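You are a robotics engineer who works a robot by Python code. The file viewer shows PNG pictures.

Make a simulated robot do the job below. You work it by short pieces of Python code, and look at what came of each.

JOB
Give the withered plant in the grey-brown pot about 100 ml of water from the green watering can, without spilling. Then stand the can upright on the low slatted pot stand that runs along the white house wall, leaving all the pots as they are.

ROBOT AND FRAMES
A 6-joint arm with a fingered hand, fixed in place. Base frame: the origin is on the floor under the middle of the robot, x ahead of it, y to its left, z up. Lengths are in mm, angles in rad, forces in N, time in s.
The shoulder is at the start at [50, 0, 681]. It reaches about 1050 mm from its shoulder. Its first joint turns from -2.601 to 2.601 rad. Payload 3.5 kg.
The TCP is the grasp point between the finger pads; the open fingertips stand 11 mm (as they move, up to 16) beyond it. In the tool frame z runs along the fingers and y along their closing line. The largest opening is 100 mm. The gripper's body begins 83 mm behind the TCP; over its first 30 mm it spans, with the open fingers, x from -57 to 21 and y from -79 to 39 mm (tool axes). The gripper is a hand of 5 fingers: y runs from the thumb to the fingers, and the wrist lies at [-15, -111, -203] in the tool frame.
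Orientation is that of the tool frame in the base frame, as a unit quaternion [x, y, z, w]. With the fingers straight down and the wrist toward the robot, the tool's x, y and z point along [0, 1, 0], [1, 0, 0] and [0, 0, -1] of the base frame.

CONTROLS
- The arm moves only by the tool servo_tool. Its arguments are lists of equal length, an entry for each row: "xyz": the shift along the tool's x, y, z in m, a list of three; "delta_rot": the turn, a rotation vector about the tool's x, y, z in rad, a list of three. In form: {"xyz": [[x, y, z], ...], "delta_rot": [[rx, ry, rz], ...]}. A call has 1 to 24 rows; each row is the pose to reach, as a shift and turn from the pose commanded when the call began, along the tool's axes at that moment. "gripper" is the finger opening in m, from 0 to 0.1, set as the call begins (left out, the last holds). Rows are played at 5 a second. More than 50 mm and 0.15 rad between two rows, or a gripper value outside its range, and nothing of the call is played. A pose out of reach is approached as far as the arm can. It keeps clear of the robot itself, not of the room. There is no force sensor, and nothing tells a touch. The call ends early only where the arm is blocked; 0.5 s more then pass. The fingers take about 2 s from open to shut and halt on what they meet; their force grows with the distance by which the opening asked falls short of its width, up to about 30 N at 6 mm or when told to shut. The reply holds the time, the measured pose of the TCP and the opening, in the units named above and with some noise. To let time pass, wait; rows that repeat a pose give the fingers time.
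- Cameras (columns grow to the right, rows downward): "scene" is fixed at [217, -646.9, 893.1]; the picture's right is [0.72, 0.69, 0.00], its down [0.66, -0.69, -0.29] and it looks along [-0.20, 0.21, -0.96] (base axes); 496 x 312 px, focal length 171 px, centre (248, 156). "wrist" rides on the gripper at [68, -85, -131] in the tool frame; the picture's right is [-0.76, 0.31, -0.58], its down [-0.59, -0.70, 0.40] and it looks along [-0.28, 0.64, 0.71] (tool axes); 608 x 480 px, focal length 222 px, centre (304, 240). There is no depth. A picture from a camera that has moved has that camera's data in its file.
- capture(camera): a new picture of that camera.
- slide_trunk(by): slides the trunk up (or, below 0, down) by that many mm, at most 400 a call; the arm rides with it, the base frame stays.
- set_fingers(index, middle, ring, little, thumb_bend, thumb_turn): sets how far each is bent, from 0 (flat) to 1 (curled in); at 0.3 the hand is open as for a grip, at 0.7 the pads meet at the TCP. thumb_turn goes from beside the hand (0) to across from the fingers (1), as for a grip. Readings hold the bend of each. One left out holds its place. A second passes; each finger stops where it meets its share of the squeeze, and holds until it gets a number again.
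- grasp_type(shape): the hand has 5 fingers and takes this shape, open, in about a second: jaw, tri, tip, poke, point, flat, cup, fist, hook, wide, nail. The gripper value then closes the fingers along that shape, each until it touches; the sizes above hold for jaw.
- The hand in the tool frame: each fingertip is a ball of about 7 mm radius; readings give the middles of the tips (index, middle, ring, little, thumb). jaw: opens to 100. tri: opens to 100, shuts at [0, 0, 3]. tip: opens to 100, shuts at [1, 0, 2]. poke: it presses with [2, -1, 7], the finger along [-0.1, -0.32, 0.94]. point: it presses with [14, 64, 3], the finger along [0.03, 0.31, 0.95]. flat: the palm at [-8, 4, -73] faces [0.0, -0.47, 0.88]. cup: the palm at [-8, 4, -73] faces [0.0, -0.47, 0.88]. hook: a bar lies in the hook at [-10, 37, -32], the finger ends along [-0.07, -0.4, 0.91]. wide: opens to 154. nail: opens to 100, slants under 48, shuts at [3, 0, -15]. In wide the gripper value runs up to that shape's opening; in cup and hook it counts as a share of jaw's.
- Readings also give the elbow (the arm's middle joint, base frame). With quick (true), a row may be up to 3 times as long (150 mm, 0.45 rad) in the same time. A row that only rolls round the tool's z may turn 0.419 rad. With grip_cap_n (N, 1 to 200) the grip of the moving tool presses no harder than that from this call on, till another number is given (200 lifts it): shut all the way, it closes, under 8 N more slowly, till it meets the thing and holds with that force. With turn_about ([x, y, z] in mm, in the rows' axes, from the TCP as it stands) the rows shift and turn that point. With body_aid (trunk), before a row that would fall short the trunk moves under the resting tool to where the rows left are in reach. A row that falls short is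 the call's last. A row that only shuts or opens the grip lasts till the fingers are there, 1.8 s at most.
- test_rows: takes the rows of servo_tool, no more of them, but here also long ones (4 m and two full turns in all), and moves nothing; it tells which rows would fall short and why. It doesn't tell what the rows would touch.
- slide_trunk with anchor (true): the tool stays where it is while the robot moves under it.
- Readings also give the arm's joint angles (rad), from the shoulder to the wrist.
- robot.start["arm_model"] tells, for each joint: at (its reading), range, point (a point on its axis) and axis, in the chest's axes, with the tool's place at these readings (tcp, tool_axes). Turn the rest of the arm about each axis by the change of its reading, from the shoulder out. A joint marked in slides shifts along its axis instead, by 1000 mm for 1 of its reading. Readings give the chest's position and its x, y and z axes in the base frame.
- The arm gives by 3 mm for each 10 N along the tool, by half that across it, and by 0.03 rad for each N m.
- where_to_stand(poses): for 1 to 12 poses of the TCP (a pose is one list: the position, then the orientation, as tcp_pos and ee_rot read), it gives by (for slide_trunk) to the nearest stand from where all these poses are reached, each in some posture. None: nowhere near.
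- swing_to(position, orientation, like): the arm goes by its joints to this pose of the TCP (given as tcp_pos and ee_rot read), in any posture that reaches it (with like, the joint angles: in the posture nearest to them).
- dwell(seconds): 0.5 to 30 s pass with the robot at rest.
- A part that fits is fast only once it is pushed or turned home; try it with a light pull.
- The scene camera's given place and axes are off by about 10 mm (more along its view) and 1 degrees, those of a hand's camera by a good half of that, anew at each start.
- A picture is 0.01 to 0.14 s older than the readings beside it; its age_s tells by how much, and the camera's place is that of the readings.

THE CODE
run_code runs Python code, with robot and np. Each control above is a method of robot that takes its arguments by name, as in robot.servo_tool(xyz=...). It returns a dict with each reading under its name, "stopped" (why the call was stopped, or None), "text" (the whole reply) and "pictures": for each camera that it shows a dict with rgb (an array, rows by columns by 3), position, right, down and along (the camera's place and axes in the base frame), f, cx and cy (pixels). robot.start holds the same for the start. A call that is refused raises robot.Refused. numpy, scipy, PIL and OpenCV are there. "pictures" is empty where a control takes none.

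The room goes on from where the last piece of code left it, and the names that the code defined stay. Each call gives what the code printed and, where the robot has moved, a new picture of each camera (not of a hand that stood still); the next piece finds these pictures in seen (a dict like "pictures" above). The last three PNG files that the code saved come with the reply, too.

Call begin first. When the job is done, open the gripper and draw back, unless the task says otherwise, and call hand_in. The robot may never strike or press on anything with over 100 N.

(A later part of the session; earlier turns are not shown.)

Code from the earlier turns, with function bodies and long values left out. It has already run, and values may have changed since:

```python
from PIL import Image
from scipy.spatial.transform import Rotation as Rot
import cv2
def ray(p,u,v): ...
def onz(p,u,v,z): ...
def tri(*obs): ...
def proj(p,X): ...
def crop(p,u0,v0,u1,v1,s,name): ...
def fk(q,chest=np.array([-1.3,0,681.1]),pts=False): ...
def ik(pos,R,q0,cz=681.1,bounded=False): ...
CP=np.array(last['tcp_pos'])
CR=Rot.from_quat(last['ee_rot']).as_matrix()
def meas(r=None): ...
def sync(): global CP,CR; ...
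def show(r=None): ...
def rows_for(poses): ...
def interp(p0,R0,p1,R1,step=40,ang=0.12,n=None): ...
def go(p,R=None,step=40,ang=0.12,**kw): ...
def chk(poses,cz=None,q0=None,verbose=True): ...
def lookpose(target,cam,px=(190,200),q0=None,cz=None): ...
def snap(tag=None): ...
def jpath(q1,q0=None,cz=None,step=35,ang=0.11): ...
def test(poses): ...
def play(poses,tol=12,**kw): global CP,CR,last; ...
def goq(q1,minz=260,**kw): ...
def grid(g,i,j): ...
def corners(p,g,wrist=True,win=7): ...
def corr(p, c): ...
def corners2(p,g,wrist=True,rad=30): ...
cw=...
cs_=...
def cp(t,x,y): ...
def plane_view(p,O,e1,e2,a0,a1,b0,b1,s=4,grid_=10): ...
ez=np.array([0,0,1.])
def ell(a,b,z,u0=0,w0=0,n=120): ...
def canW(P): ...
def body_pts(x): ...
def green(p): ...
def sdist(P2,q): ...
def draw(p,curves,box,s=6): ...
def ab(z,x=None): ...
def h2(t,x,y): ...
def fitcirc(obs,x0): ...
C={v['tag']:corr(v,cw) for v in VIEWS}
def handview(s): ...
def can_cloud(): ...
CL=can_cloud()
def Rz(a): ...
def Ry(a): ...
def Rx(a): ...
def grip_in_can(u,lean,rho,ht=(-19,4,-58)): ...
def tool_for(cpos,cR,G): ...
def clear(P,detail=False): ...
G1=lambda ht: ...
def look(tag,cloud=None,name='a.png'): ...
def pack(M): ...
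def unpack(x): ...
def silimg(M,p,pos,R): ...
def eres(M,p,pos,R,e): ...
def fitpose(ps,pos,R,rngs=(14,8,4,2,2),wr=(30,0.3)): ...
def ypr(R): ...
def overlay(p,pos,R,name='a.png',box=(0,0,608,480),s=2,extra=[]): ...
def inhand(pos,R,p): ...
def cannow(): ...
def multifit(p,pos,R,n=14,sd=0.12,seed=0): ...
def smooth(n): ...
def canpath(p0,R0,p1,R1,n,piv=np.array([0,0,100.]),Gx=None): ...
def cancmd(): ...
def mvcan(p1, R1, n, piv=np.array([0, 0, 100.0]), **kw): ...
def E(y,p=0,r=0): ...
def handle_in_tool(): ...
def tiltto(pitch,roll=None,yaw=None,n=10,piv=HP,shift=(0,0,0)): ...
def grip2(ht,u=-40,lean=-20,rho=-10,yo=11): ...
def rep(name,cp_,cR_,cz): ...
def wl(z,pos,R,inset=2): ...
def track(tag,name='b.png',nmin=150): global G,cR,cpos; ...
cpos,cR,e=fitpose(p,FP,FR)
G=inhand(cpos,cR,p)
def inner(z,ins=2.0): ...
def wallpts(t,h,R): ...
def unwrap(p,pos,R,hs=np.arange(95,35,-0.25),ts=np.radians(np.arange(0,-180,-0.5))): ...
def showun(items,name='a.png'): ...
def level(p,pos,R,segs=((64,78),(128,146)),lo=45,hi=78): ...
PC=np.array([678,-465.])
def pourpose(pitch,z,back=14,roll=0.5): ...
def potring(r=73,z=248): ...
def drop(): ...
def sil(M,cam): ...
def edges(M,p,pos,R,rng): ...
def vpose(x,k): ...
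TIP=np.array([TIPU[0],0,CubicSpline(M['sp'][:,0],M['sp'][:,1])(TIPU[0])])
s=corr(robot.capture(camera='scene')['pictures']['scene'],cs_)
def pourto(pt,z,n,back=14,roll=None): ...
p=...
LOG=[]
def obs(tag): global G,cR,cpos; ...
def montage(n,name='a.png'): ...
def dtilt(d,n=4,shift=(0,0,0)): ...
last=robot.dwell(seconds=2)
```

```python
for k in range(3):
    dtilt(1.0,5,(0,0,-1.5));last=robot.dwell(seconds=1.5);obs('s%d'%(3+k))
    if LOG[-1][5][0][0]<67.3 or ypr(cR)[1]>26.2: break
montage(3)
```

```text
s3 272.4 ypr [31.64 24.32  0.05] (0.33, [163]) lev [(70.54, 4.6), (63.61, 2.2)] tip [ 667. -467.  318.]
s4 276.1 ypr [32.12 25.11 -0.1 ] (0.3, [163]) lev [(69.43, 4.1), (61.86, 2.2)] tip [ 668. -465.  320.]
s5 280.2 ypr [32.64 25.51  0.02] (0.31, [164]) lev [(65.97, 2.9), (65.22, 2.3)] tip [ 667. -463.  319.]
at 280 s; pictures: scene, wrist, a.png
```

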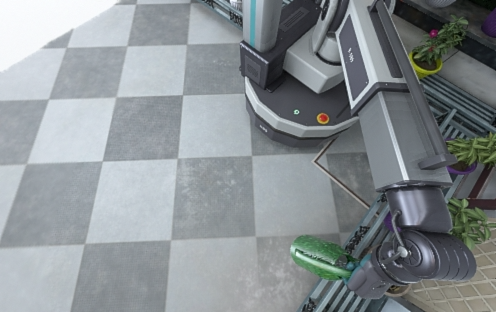

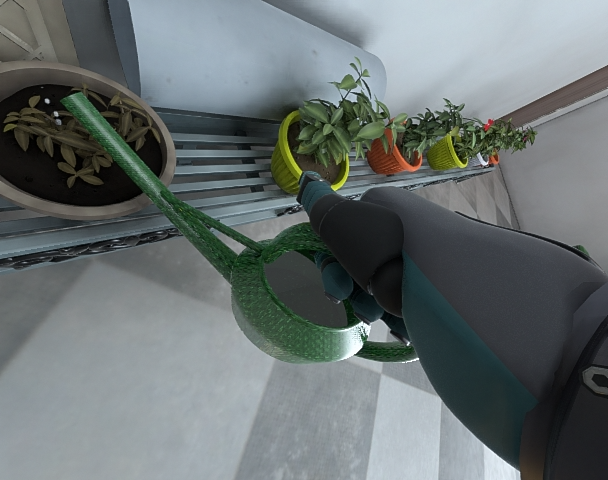

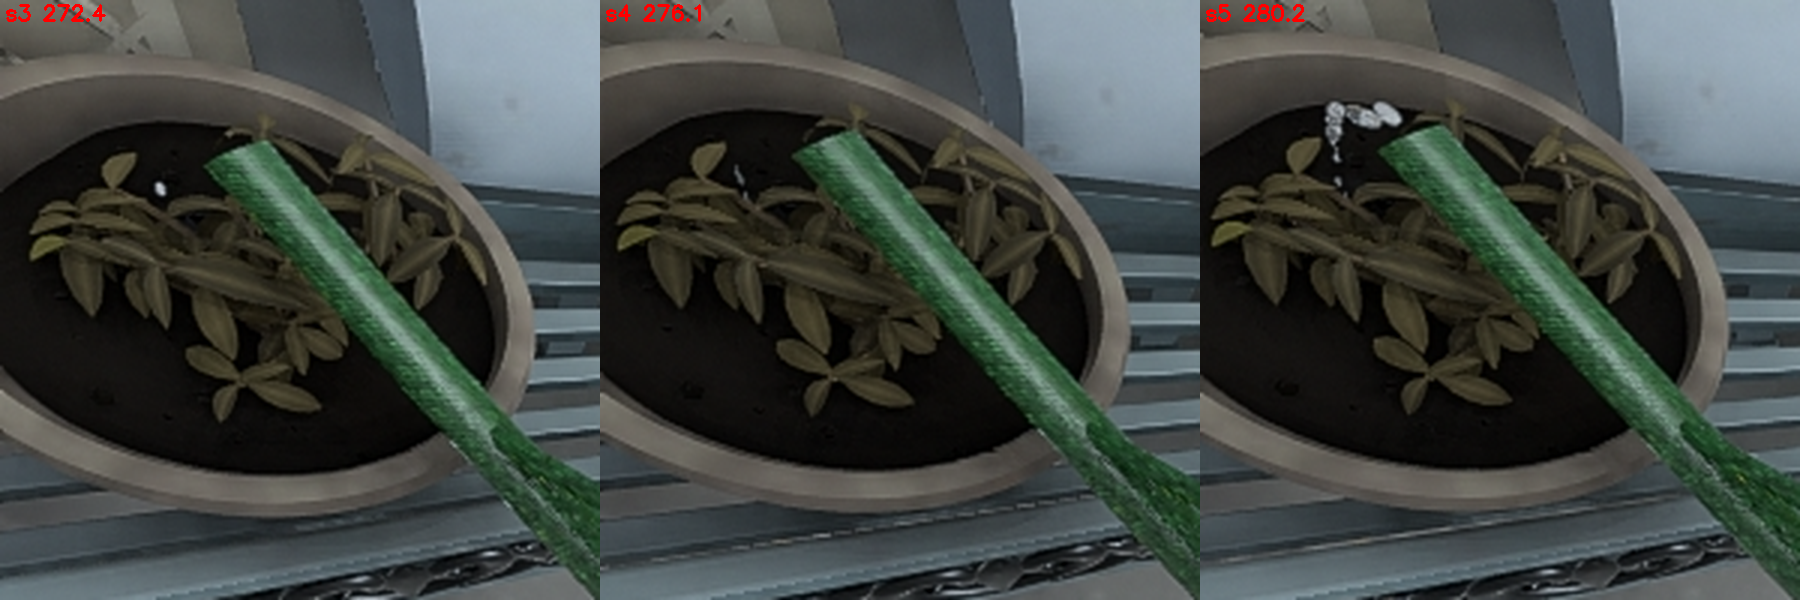

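```python
tag,t,p,c_,R_,_=LOG[-1];tp=c_+R_@TIP;f_=R_[:,0]*[1,1,0];f_/=np.linalg.norm(f_);nn=np.cross(ez,f_)
def instream(u,v):
    o,d=ray(p,u,v);X=o+d*((tp-o)@nn)/(d@nn);return round((X-tp)@f_),round(X[2]),round(np.linalg.norm(X[:2]-PC))
print([instream((x-1200)/3,50+y/3) for x,y in((1388,113),(1360,115),(1335,110),(1334,135),(1337,157),(1339,183))])
for k in range(3):
    last=robot.dwell(seconds=0.5);obs('h%d'%k)
montage(3)
```

```text
[(2, 323, 9), (12, 310, 9), (20, 302, 14), (25, 288, 19), (28, 275, 22), (33, 258, 27)]
h0 281.2 ypr [32.63 25.19  0.07] (0.3, [153]) lev [(68.27, 3.1), (59.73, 2.5)] tip [ 668. -462.  320.]
h1 281.7 ypr [32.73 25.48  0.07] (0.3, [165]) lev [(65.21, 3.1), (65.81, 2.4)] tip [ 667. -463.  319.]
h2 282.2 ypr [32.64 25.2   0.11] (0.3, [159]) lev [(66.63, 3.1), (65.06, 2.5)] tip [ 668. -463.  320.]
at 282 s; pictures: scene, wrist, a.png
```

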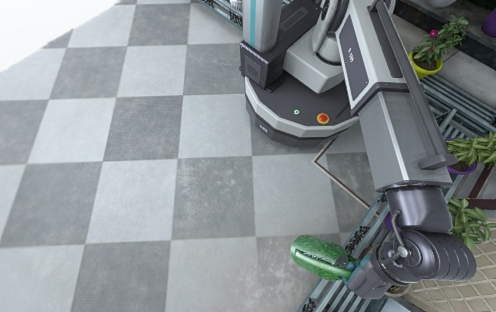

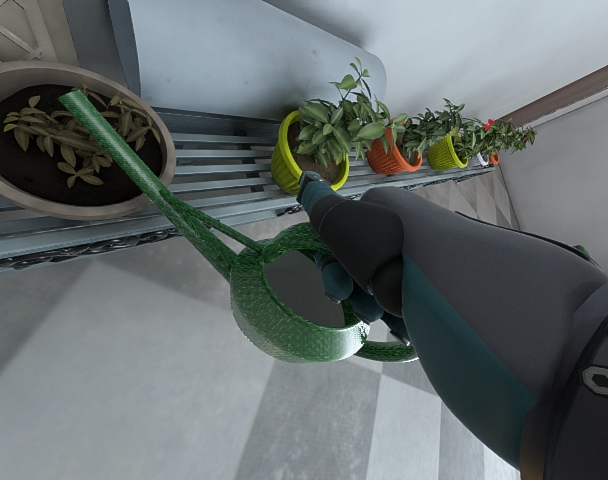

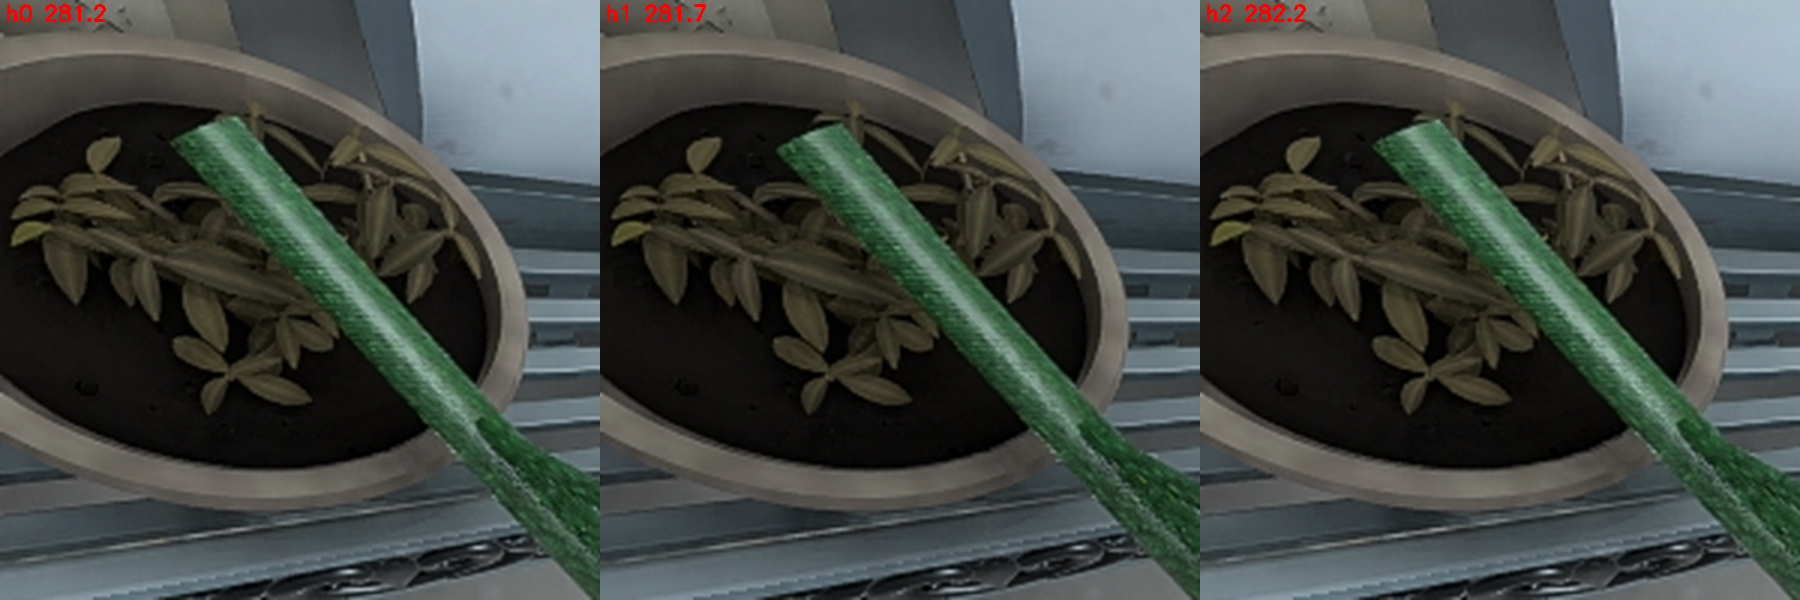

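```python
def lev(k=-1): l=LOG[k][5];return 0.69*l[0][0]+0.31*l[1][0]
REF=np.mean([0.69*l[5][0][0]+0.31*l[5][1][0] for l in LOG[:3]]);print(REF)
dtilt(0.0,12,np.r_[-14*f_[:2]+[2,-3],0]);last=robot.dwell(seconds=3);obs('k0');print('ml',(REF-lev())*10.4)
dtilt(0.9,10);last=robot.dwell(seconds=0.5);obs('k1');print('ml',(REF-lev())*10.4)
last=robot.dwell(seconds=4);obs('k2');print('ml',(REF-lev())*10.4)
montage(3)
```

```text
67.7162
k0 287.9 ypr [32.67 25.24  0.1 ] (0.32, [162]) lev [(66.15, 2.9), (65.22, 2.2)] tip [ 657. -472.  322.]
ml 19.286800000000017
k1 290.8 ypr [32.72 25.78 -0.18] (0.3, [157]) lev [(69.08, 2.9), (56.94, 2.4)] tip [ 659. -472.  323.]
ml 24.95584000000007
k2 295.4 ypr [32.75 26.15 -0.02] (0.31, [158]) lev [(66.01, 2.7), (63.51, 2.4)] tip [ 659. -473.  322.]
ml 25.804480000000012
at 295 s; pictures: scene, wrist, a.png
```

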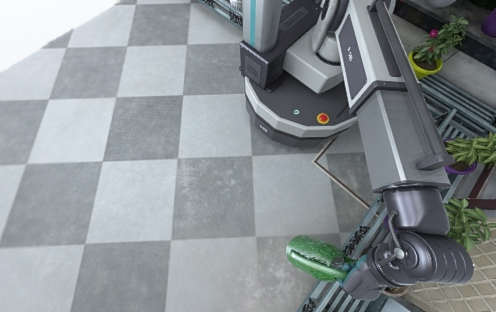

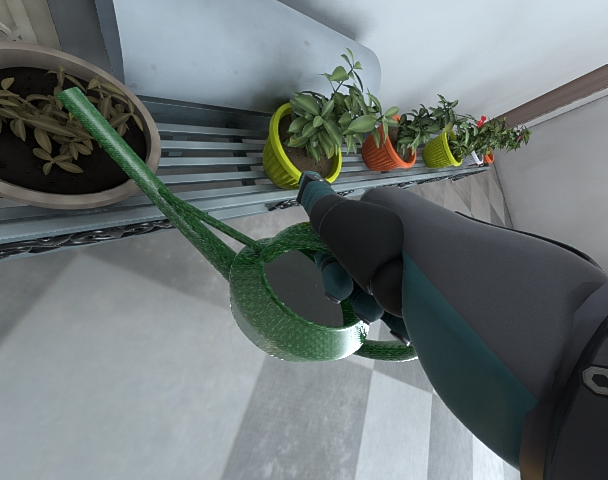

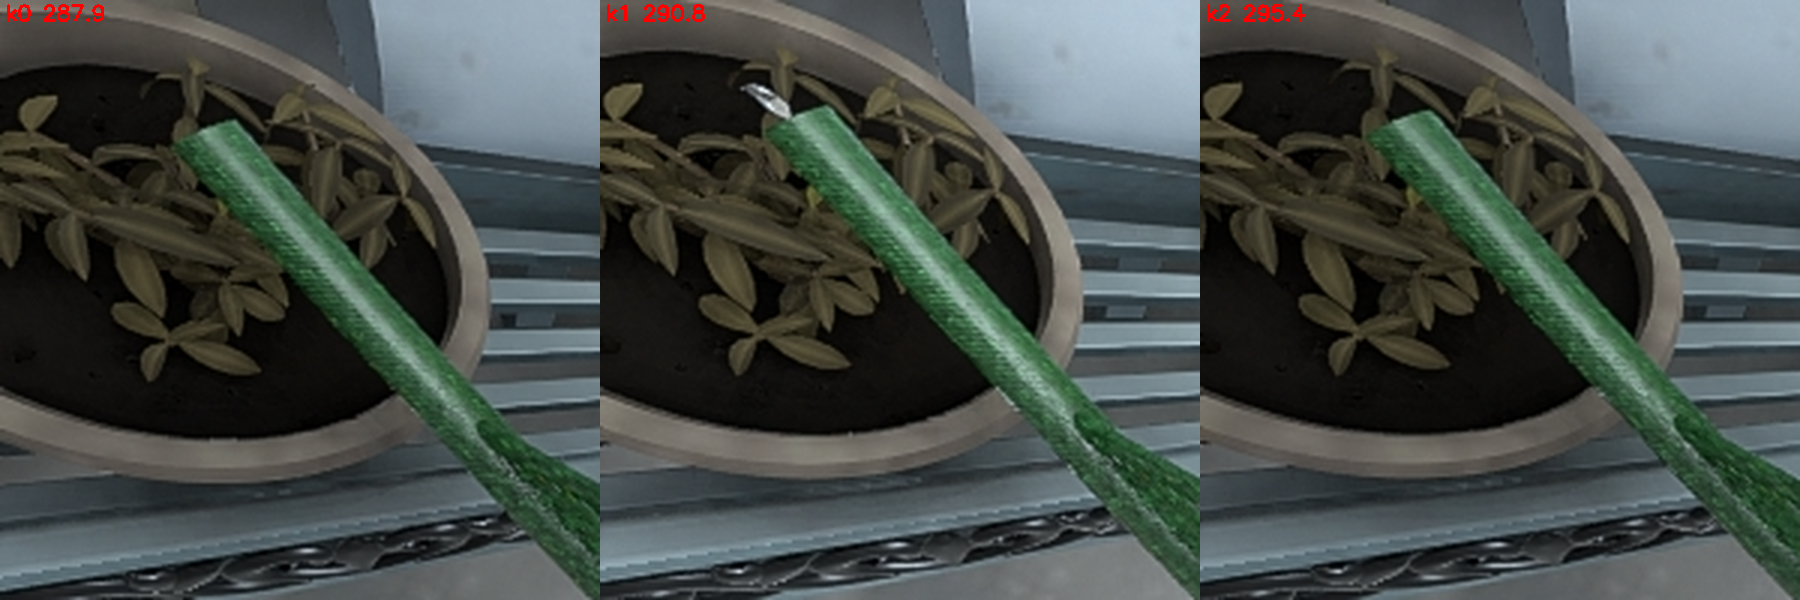

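```python
for k in range(3):
    dtilt(0.8,10,(0,0,-1.5));last=robot.dwell(seconds=0.8);obs('m%da'%k)
    last=robot.dwell(seconds=4);obs('m%db'%k);ml=(REF-lev())*10.4;print('ml',ml)
    if ml>62: break
montage(2*(k+1))
```

```text
m0a 298.4 ypr [32.66 26.36 -0.12] (0.33, [160]) lev [(67.69, 3.0), (58.7, 2.4)] tip [ 659. -471.  322.]
m0b 302.6 ypr [32.78 26.5  -0.08] (0.29, [152]) lev [(65.4, 2.5), (63.01, 2.3)] tip [ 658. -471.  321.]
ml 31.79384000000006
m1a 305.8 ypr [32.77 26.95 -0.2 ] (0.3, [159]) lev [(63.67, 2.7), (68.65, 2.2)] tip [ 660. -472.  320.]
m1b 310.2 ypr [32.76 26.85 -0.25] (0.3, [156]) lev [(65.67, 2.5), (63.83, 2.3)] tip [ 661. -472.  321.]
ml 27.212640000000057
m2a 313.1 ypr [32.89 27.68 -0.31] (0.3, [153]) lev [(65.03, 2.8), (62.5, 1.9)] tip [ 659. -470.  319.]
m2b 317.1 ypr [32.85 27.57 -0.09] (0.27, [158]) lev [(65.63, 2.8), (62.91, 2.1)] tip [ 659. -470.  319.]
ml 30.465760000000014
at 317 s; pictures: scene, wrist, a.png
```

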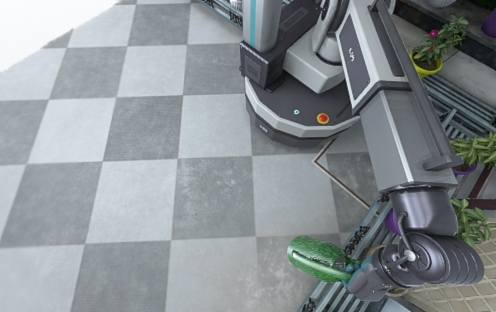

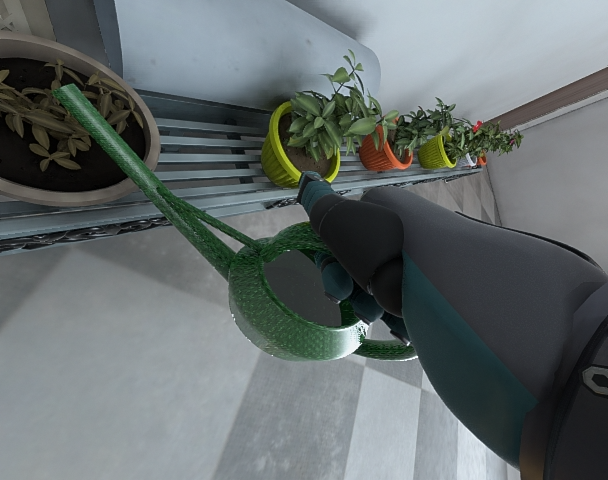

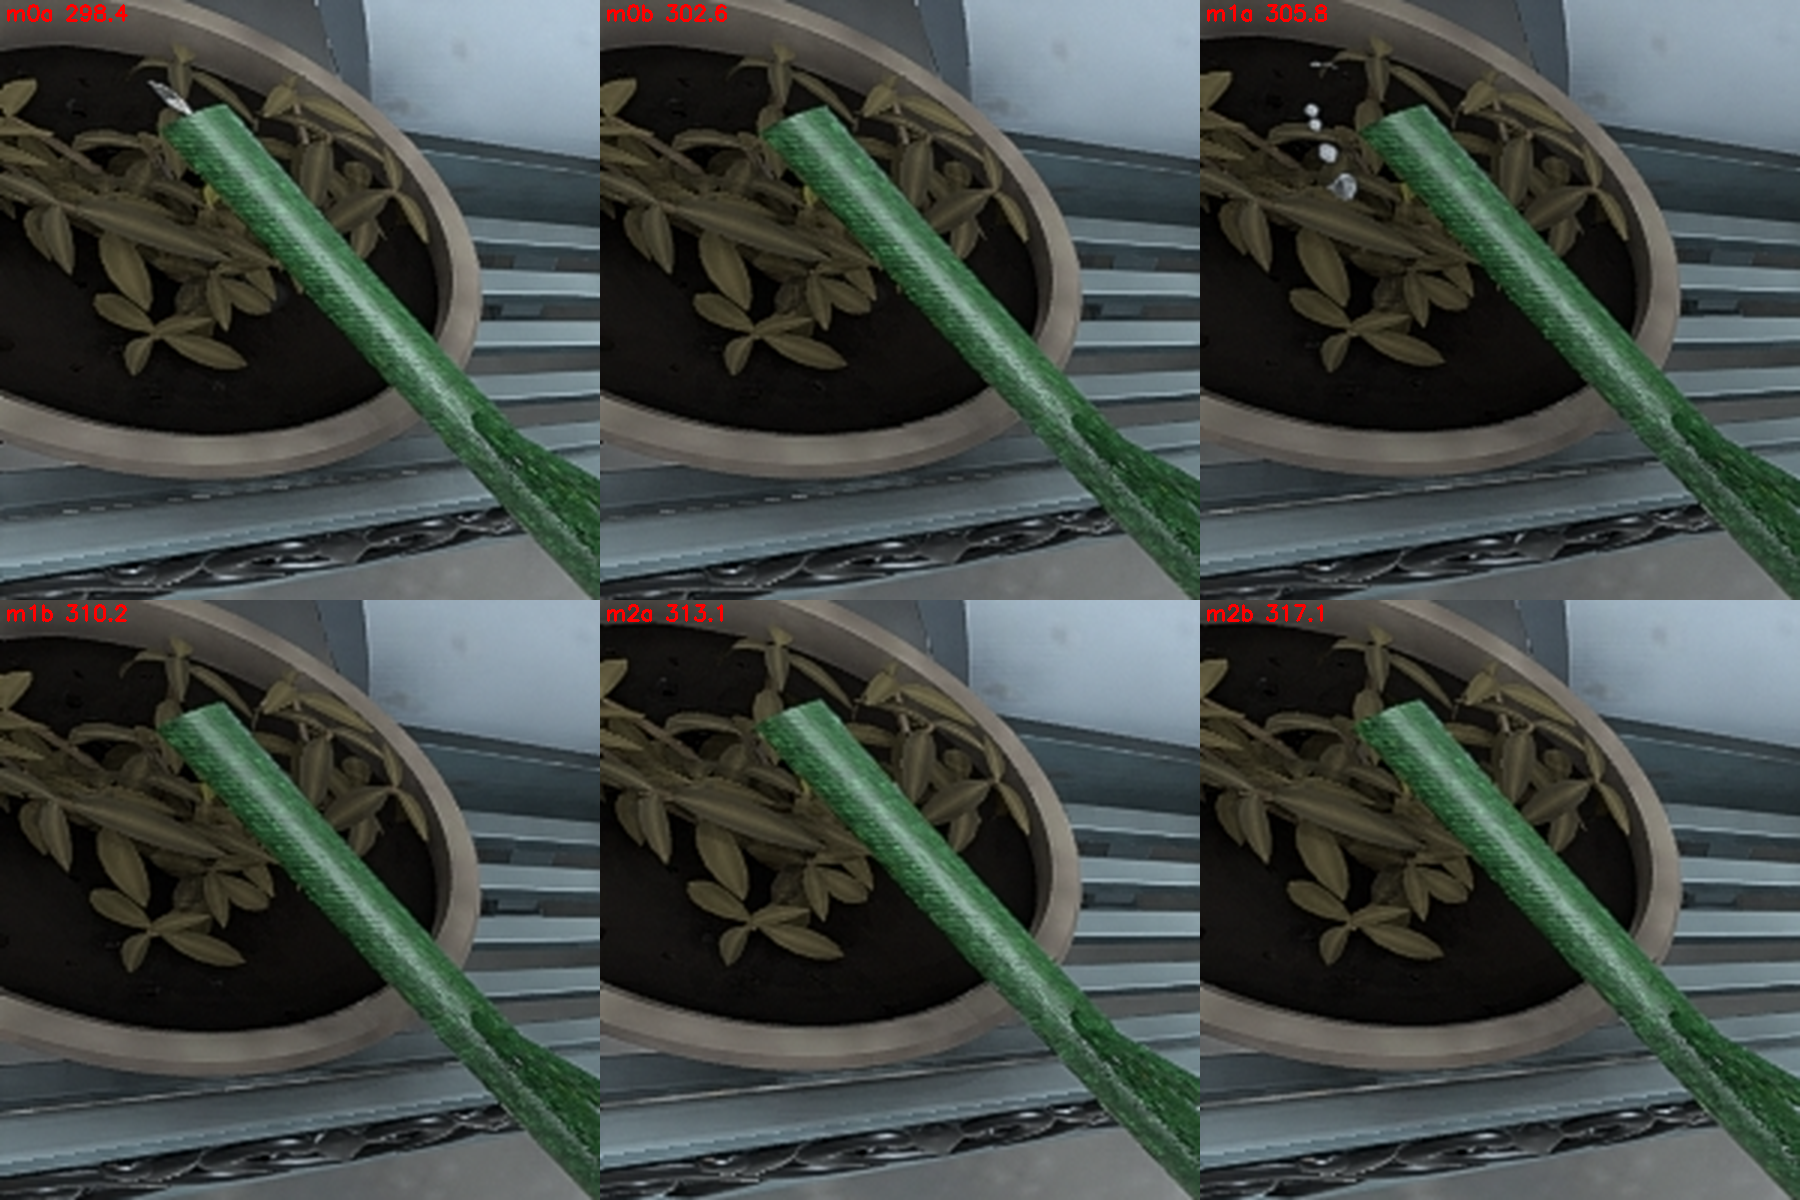

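```python
for k in range(3):
    dtilt(0.8,10,(0,0,-1.5));last=robot.dwell(seconds=0.8);obs('n%da'%k)
    last=robot.dwell(seconds=4);obs('n%db'%k);ml=(REF-lev())*10.4;print('ml',ml)
    if ml>58: break
montage(2*(k+1))
```

```text
n0a 320.2 ypr [33.13 27.62 -0.08] (0.29, [161]) lev [(66.53, 2.3), (57.49, 1.5)] tip [ 660. -470.  322.]
n0b 325.3 ypr [33.2  28.43 -0.22] (0.26, [152]) lev [(57.58, 2.8), (72.23, 2.0)] tip [ 658. -471.  319.]
ml 58.184880000000035
at 325 s; pictures: scene, wrist, a.png
```

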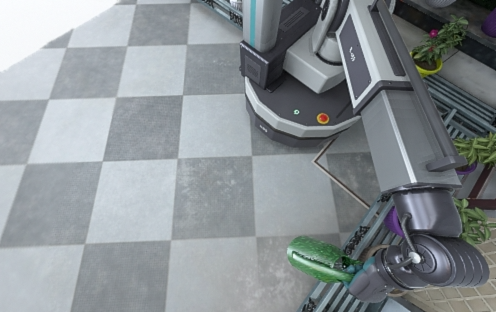

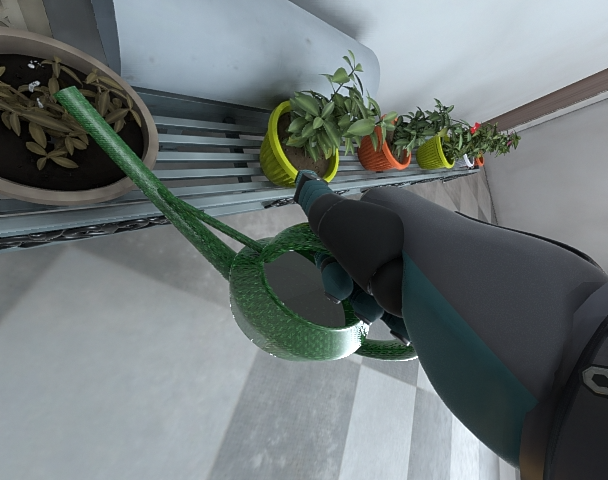

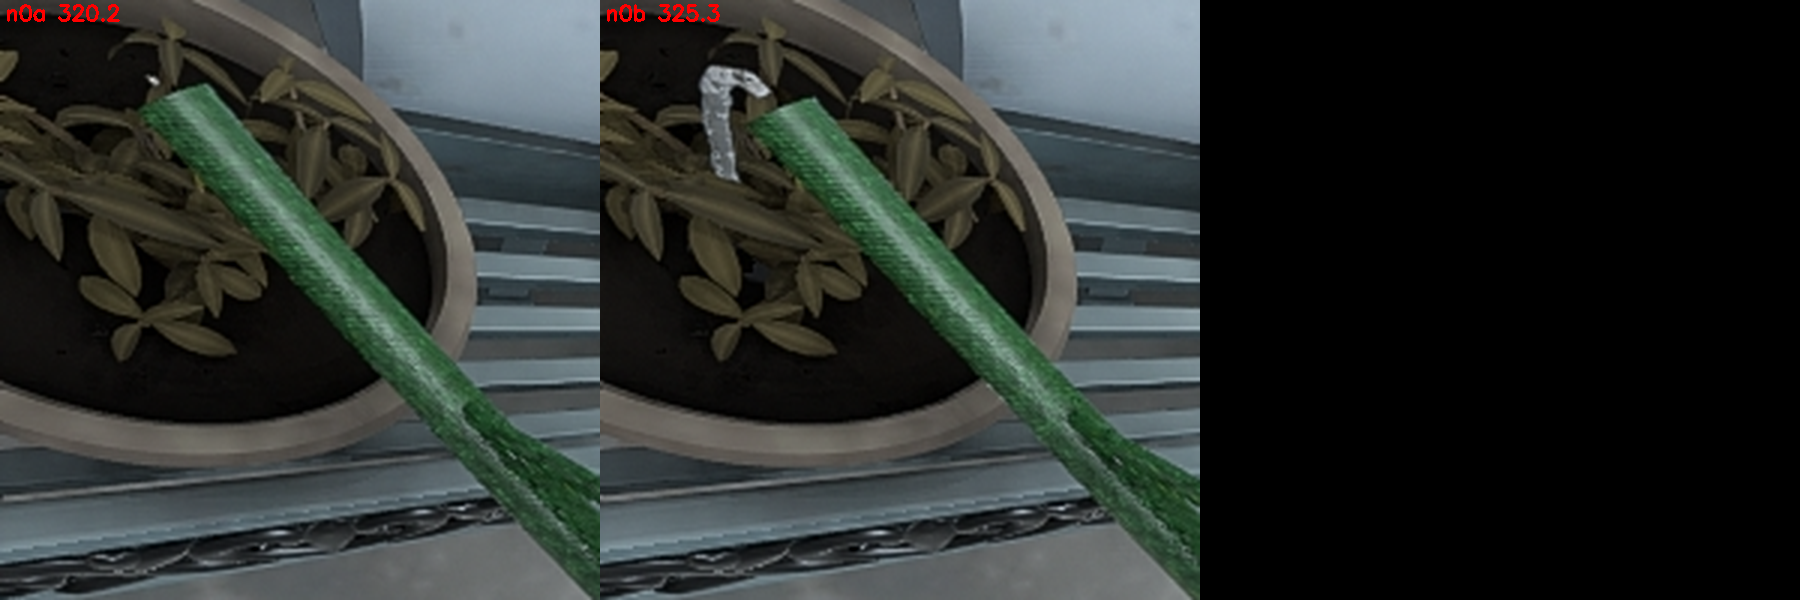

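```python
for k in range(6):
    last=robot.dwell(seconds=0.7);obs('o%d'%k);ml=(REF-lev())*10.4;print('ml',round(ml))
    if ml>88: dtilt(-6,8,(0,0,8));break
montage(k+1)
```

```text
o0 330.3 ypr [33.08 28.32 -0.08] (0.32, [160]) lev [(56.59, 3.1), (68.63, 2.3)] tip [ 658. -472.  320.]
ml 77
o1 332.3 ypr [33.32 27.44 -0.29] (0.31, [159]) lev [(59.52, 2.4), (58.29, 1.0)] tip [ 659. -470.  323.]
ml 89
at 335 s; pictures: scene, wrist, a.png
```

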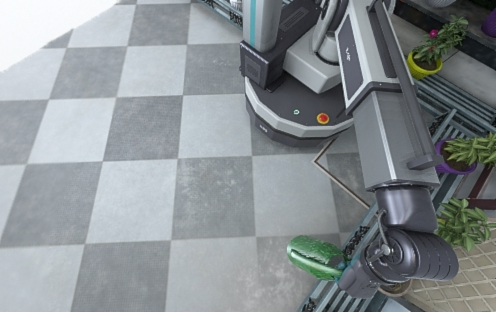

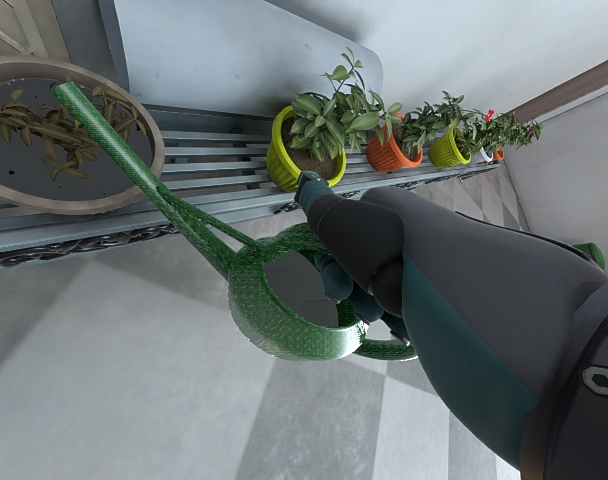

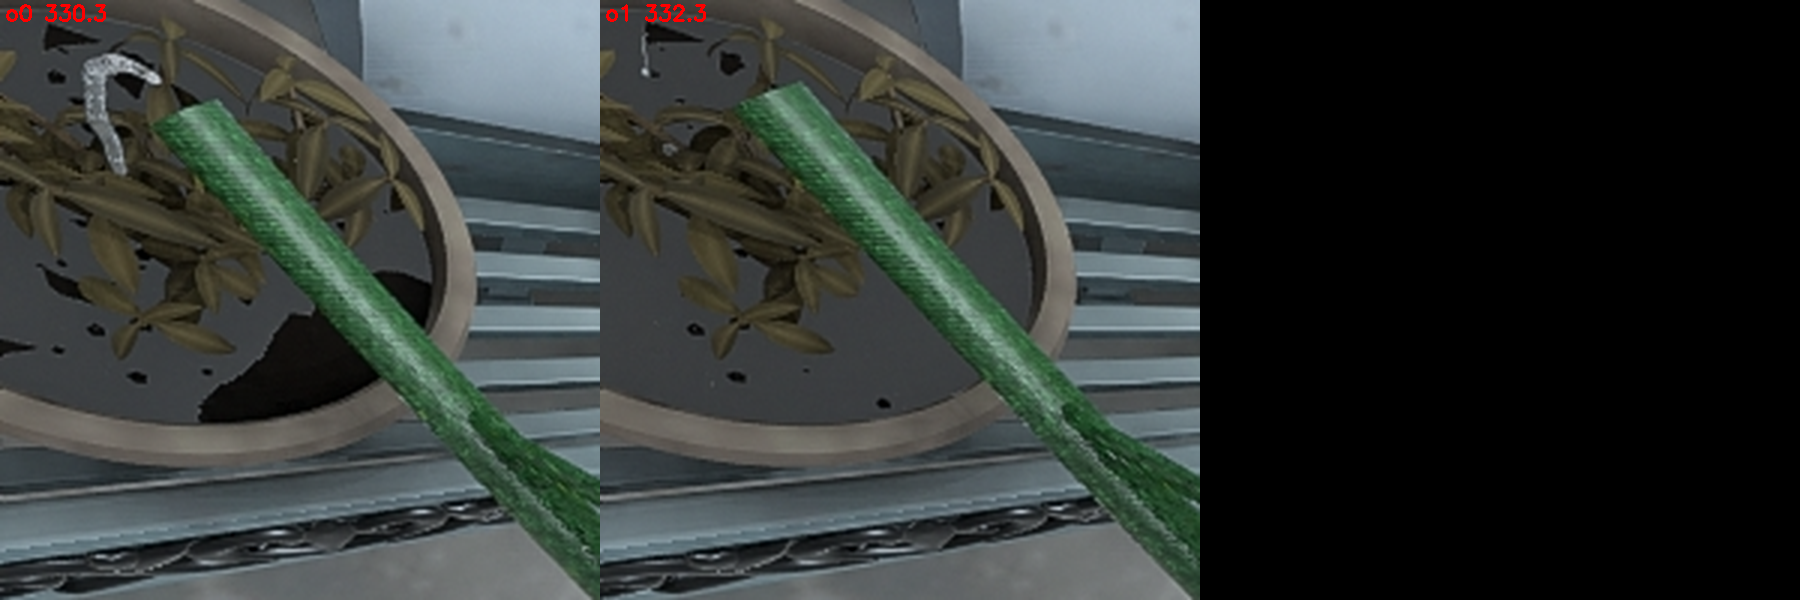

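```python
dtilt(-2.0,8,(0,0,4));last=robot.dwell(seconds=8)
for k in range(4):
    obs('q%d'%k);print('ml',round((REF-lev())*10.4));last=robot.dwell(seconds=0.6)
showun([(l[2],l[3],l[4]) for l in (LOG[0],LOG[-1])])
```

```text
q0 345.3 ypr [32.88 21.56 -0.06] (0.3, [166]) lev [(56.78, 3.0), (58.79, 2.2)] tip [ 656. -472.  327.]
ml 107
q1 345.9 ypr [32.84 21.13  0.  ] (0.33, [166]) lev [(60.32, 2.7), (52.82, 2.3)] tip [ 657. -472.  328.]
ml 101
q2 346.5 ypr [32.84 21.41 -0.1 ] (0.32, [175]) lev [(57.51, 3.3), (57.88, 2.2)] tip [ 657. -473.  327.]
ml 105
q3 347.1 ypr [32.84 21.41 -0.08] (0.31, [169]) lev [(58.28, 3.0), (56.87, 2.3)] tip [ 657. -473.  327.]
ml 103
at 348 s; pictures: scene, wrist, a.png
```

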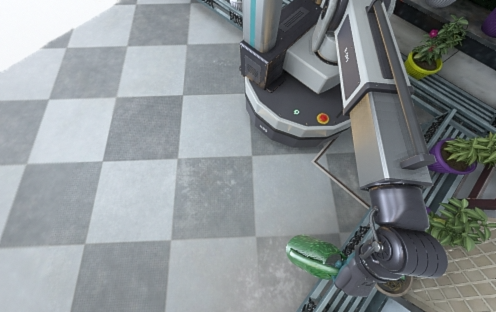

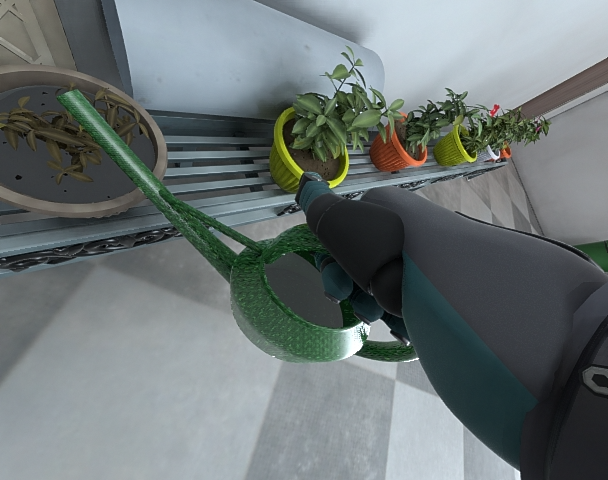

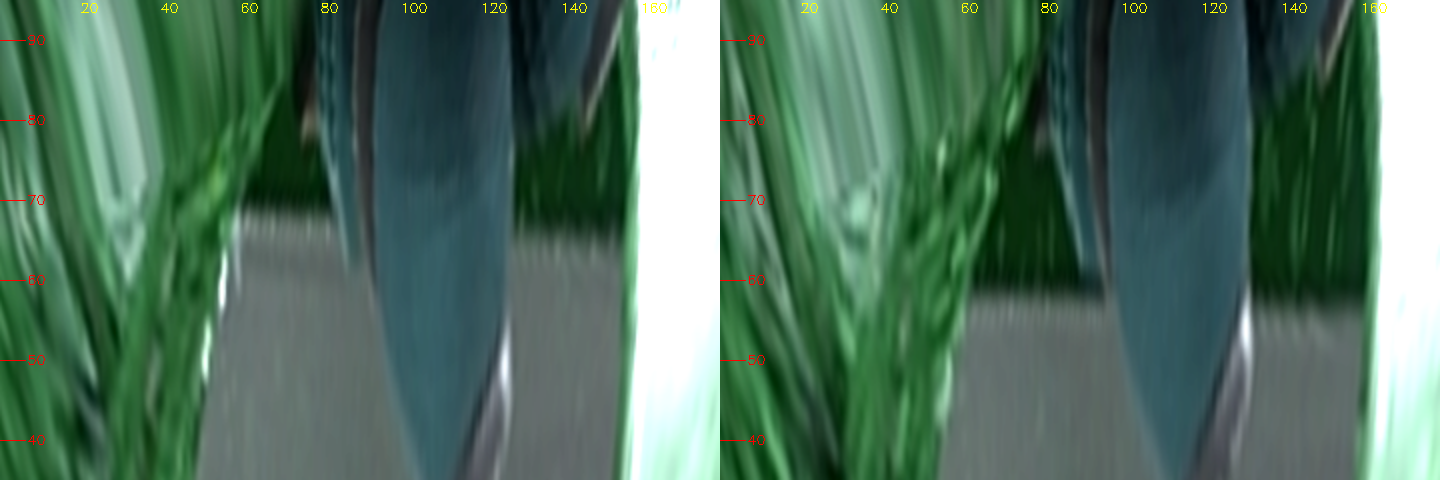

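```python
for pt,z,n in((12,355,14),(2,395,14)):
    if not pourto(pt,z,n,back=22): break
    last=robot.dwell(seconds=1.5);p=track('bk%d'%pt,None,nmin=130)
last=robot.dwell(seconds=6)
for k in range(3): obs('up%d'%k);last=robot.dwell(seconds=0.6)
print(clear(CL@cR.T+cpos,True));handle_in_tool();print(last['fingertips'])
```

```text
t 350.6 stop None tcp [484.5, -577.3, 357.4] [0.94, 0.325, 0.028, -0.105] open 0.0 q [0.99, 1.658, 0.0, 0.173, 0.152, -1.199, -0.07] chest z 516.5
bk12 can [ 453.831 -609.695  228.274] ypr [32.689 14.074  0.416] (0.35, [164]) slip deg [ 0.384  1.694 -0.104] bend [1.0, 1.0, 1.0, 1.0, 0.78, 0.13]
t 355.4 stop None tcp [488.2, -570.6, 364.5] [0.926, 0.331, 0.132, -0.128] open 0.0 q [1.049, 1.646, 0.0, 0.169, 0.386, -1.203, -0.113] chest z 516.5
bk2 can [ 475.502 -589.587  229.925] ypr [32.354  3.642  0.762] (0.33, [149]) slip deg [ 0.538  1.894 -0.317] bend [1.0, 1.0, 1.0, 1.0, 0.78, 0.13]
up0 362.9 ypr [32.29  4.12  0.66] (0.36, [175]) lev [(59.56, 2.9), (57.05, 1.4)] tip [ 660. -476.  387.]
up1 363.5 ypr [32.27  4.14  0.64] (0.36, [170]) lev [(59.68, 3.2), (56.9, 1.4)] tip [ 660. -476.  387.]
up2 364.1 ypr [32.26  4.15  0.61] (0.35, [171]) lev [(59.55, 3.0), (56.81, 1.3)] tip [ 660. -476.  387.]
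{'front': 55, 'back': 211, 'pot0': 174, 'pot1': 482, 'pot2': 45, 'pot3': 133, 'plant0': 132, 'plant1': 462, 'plant2': 130, 'ladder': 462, 'trellis': 205}
[[ 20.  38.  28.  14.  -4.]
 [ 30.  35.  29.  12. -14.]
 [ 40.  31.  29.  10. -24.]
 [ 50.  26.  28.   8. -34.]
 [ 60.  19.  25.   6. -43.]
 [ 70.  11.  19.   4. -51.]
 [ 80.   2.  12.   2. -58.]
 [ 90.  -8.   4.   1. -64.]
 [100. -18.  -5.  -1. -68.]
 [110. -28. -14.  -3. -71.]
 [120. -38. -24.  -4. -73.]
 [130. -47. -34.  -5. -73.]
 [140. -56. -44.  -6. -71.]
 [150. -64. -54.  -6. -69.]
 [160. -71. -63.  -6. -65.]]
can axes in tool [[0.91, 0.16, 0.37], [0.1, -0.98, 0.18], [0.4, -0.13, -0.91]]
[[6.9, -17.2, -56.2], [-9.8, -21.1, -62.2], [-26.0, -23.8, -70.7], [-41.4, -22.2, -71.2], [39.4, 51.7, -40.5]]
at 365 s; pictures: scene, wrist
```

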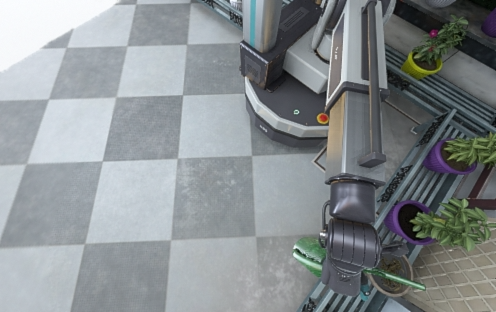

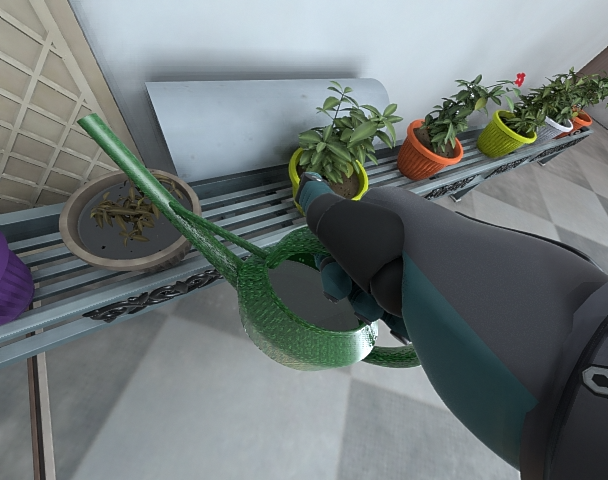

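```python
last=robot.slide_trunk(by=245);sync();show()
last=robot.dwell(seconds=1);p=track('tr0',None,nmin=120)
p0,R0=cannow();y,p_,r=ypr(R0)
if p0[2]>455:
    mvcan([694,-86,472],E(55,p_,r),44);last=robot.dwell(seconds=2);p=track('tr1','a.png',nmin=120)
```

```text
t 368.2 stop None tcp [487.2, -571.7, 609.4] [0.926, 0.331, 0.132, -0.128] open 0.0 q [1.049, 1.651, 0.0, 0.169, 0.386, -1.21, -0.112] chest z 758.1
tr0 can [ 472.662 -592.042  472.564] ypr [32.315  4.633  1.106] (0.3, [169]) slip deg [0.493 0.481 0.044] bend [1.0, 1.0, 1.0, 1.0, 0.78, 0.13]
t 379.5 stop None tcp [699.1, -59.3, 608.0] [0.842, 0.507, 0.105, -0.151] open 0.0 q [0.178, 1.665, 0.0, 0.07, 0.136, -1.096, 0.396] chest z 758.2
tr1 can [693.233 -88.869 471.778] ypr [54.96   5.067  0.858] (0.29, [121]) slip deg [-0.151  0.507 -0.103] bend [1.0, 1.0, 1.0, 1.0, 0.78, 0.13]
at 382 s; pictures: scene, wrist, a.png
```

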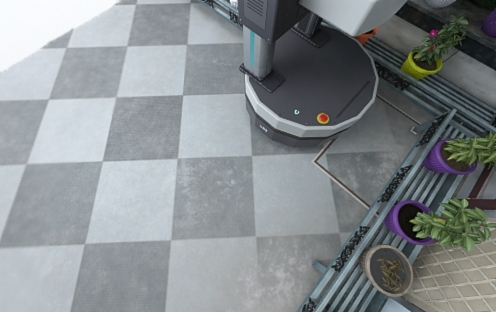

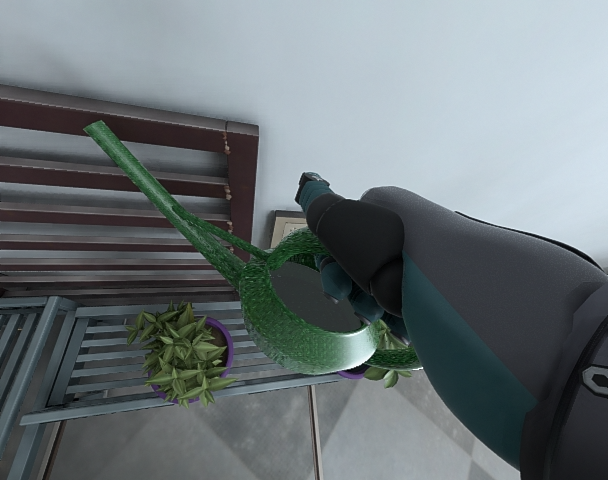

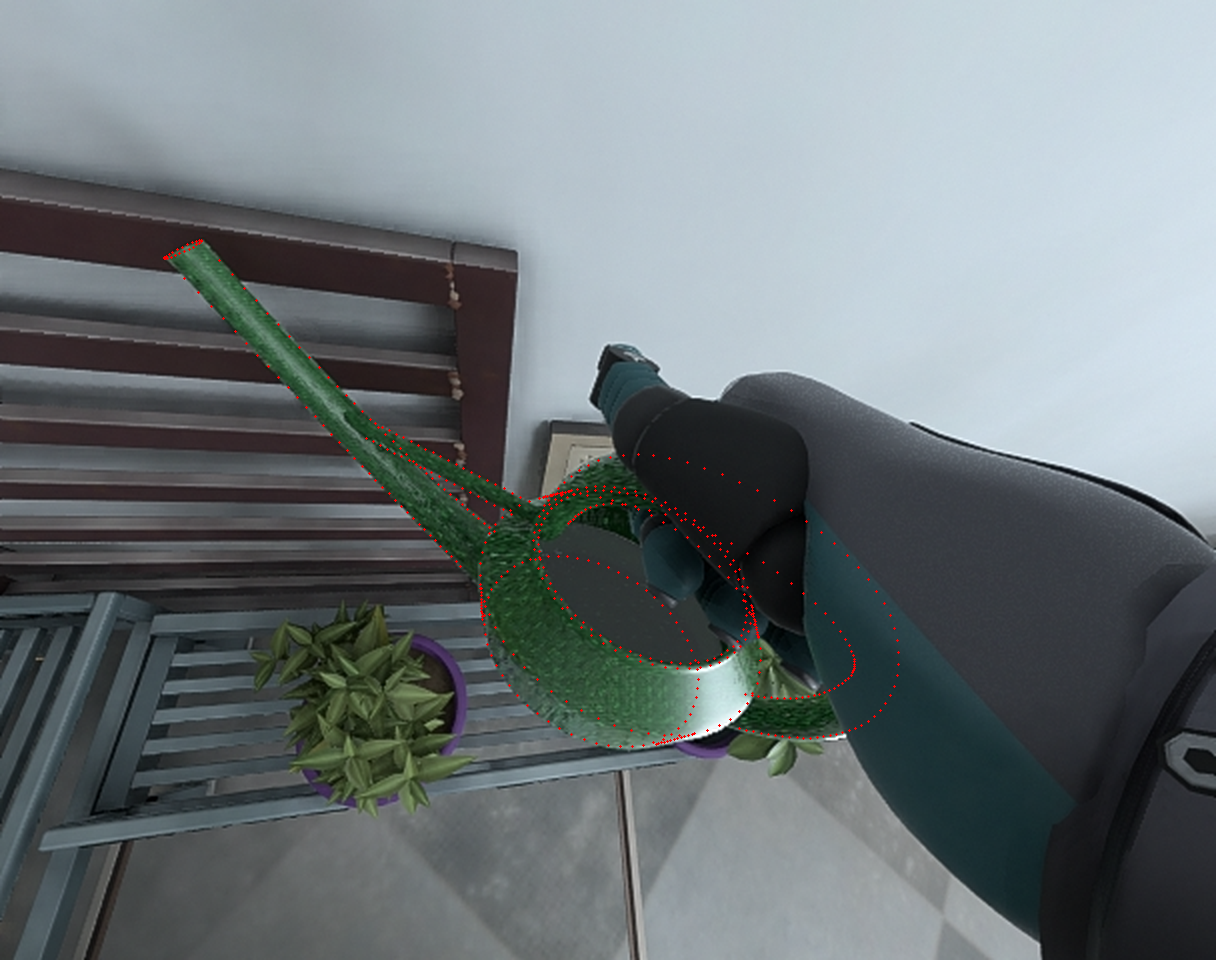

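```python
tiltto(0,roll=0,n=10,piv=np.array([0,0,100.]));last=robot.dwell(seconds=2);p=track('tr2',None,nmin=110)
CL=np.vstack([CL])
def descent(x,y,R,z0=145):
    P=CL@R.T;P=P-[0,0,P[:,2].min()]+[x,y,z0];out={}
    for dz in range(0,330,10):
        for k,v in clear(P+[0,0,dz],True).items(): out[k]=min(out.get(k,999),v)
    return out
print(descent(cpos[0],cpos[1],cR))
print('ladder',tri(h2('tr1',455,295),h2('gap2',1065,208)),tri(h2('tr1',457,385),h2('gap2',930,282)),tri(h2('tr1',461,452),h2('gap2',843,327)))
```

```text
t 383.7 stop None tcp [698.7, -61.8, 607.8] [0.834, 0.507, 0.146, -0.161] open 0.0 q [0.208, 1.649, 0.0, 0.059, 0.229, -1.037, 0.356] chest z 758.2
tr2 can [698.564 -82.51  470.908] ypr [54.811  0.998  0.035] (0.33, [111]) slip deg [0.011 0.781 0.014] bend [1.0, 1.0, 1.0, 1.0, 0.78, 0.13]
{'front': 24, 'back': 12, 'pot0': 29, 'pot1': 16, 'pot2': 226, 'pot3': 520, 'plant0': 37, 'plant1': 10, 'plant2': 518, 'ladder': 12, 'trellis': 34}
ladder (array([921.681,  -5.107, 502.477]), [26.0, 26.0]) (array([908.53 ,  -3.292, 414.531]), [25.7, 25.7]) (array([895.437,  -2.667, 326.653]), [21.1, 21.1])
at 386 s; pictures: scene, wrist
```

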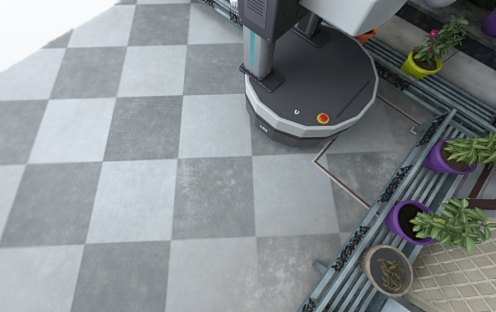

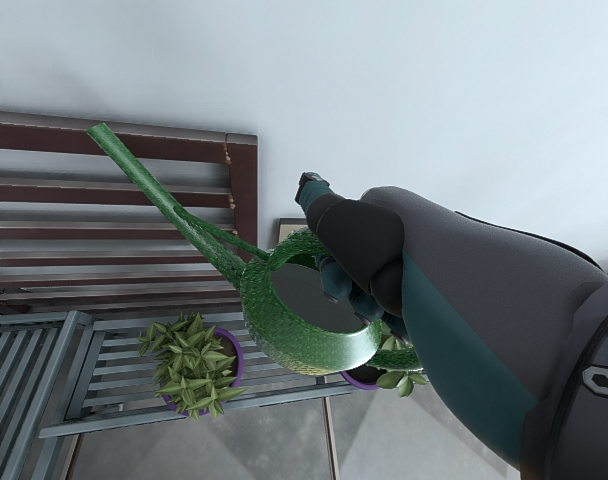

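```python
def env():
    L=[(ell(75,75,244,672,-270,n=70),(0,255,0)),(ell(75,75,244,670.5,68,n=70),(0,255,0))]
    ys=np.arange(-300,200,5.)
    for x,z in((612,202),(772,165),(751,145),(630,145)): L.append((np.c_[x+0*ys,ys,z+0*ys],(0,255,255)))
    return L
p0,R0=cannow();y,p_,r=ypr(R0)
mvcan([693,-88,290],E(55,p_,r),20);last=robot.dwell(seconds=1.5);p=track('pl1',None,nmin=100);print(descent(cpos[0],cpos[1],cR))
overlay(p,cpos,cR,extra=env())
s=corr(robot.capture(camera='scene')['pictures']['scene'],cs_);overlay(s,cpos,cR,'b.png',(370,110,496,260),7,extra=env())
```

```text
t 389.9 stop None tcp [691.3, -67.9, 430.0] [0.834, 0.507, 0.146, -0.161] open 0.0 q [0.22, 1.318, 0.0, 0.07, 0.312, -0.721, 0.225] chest z 758.2
pl1 can [691.61  -89.259 291.334] ypr [54.572  1.712  0.102] (0.26, [102]) slip deg [ 0.073  0.714 -0.24 ] bend [1.0, 1.0, 1.0, 1.0, 0.78, 0.13]
{'front': 17, 'back': 19, 'pot0': 25, 'pot1': 19, 'pot2': 221, 'pot3': 515, 'plant0': 33, 'plant1': 10, 'plant2': 512, 'ladder': 17, 'trellis': 39}
at 391 s; pictures: scene, wrist, a.png, b.png
```

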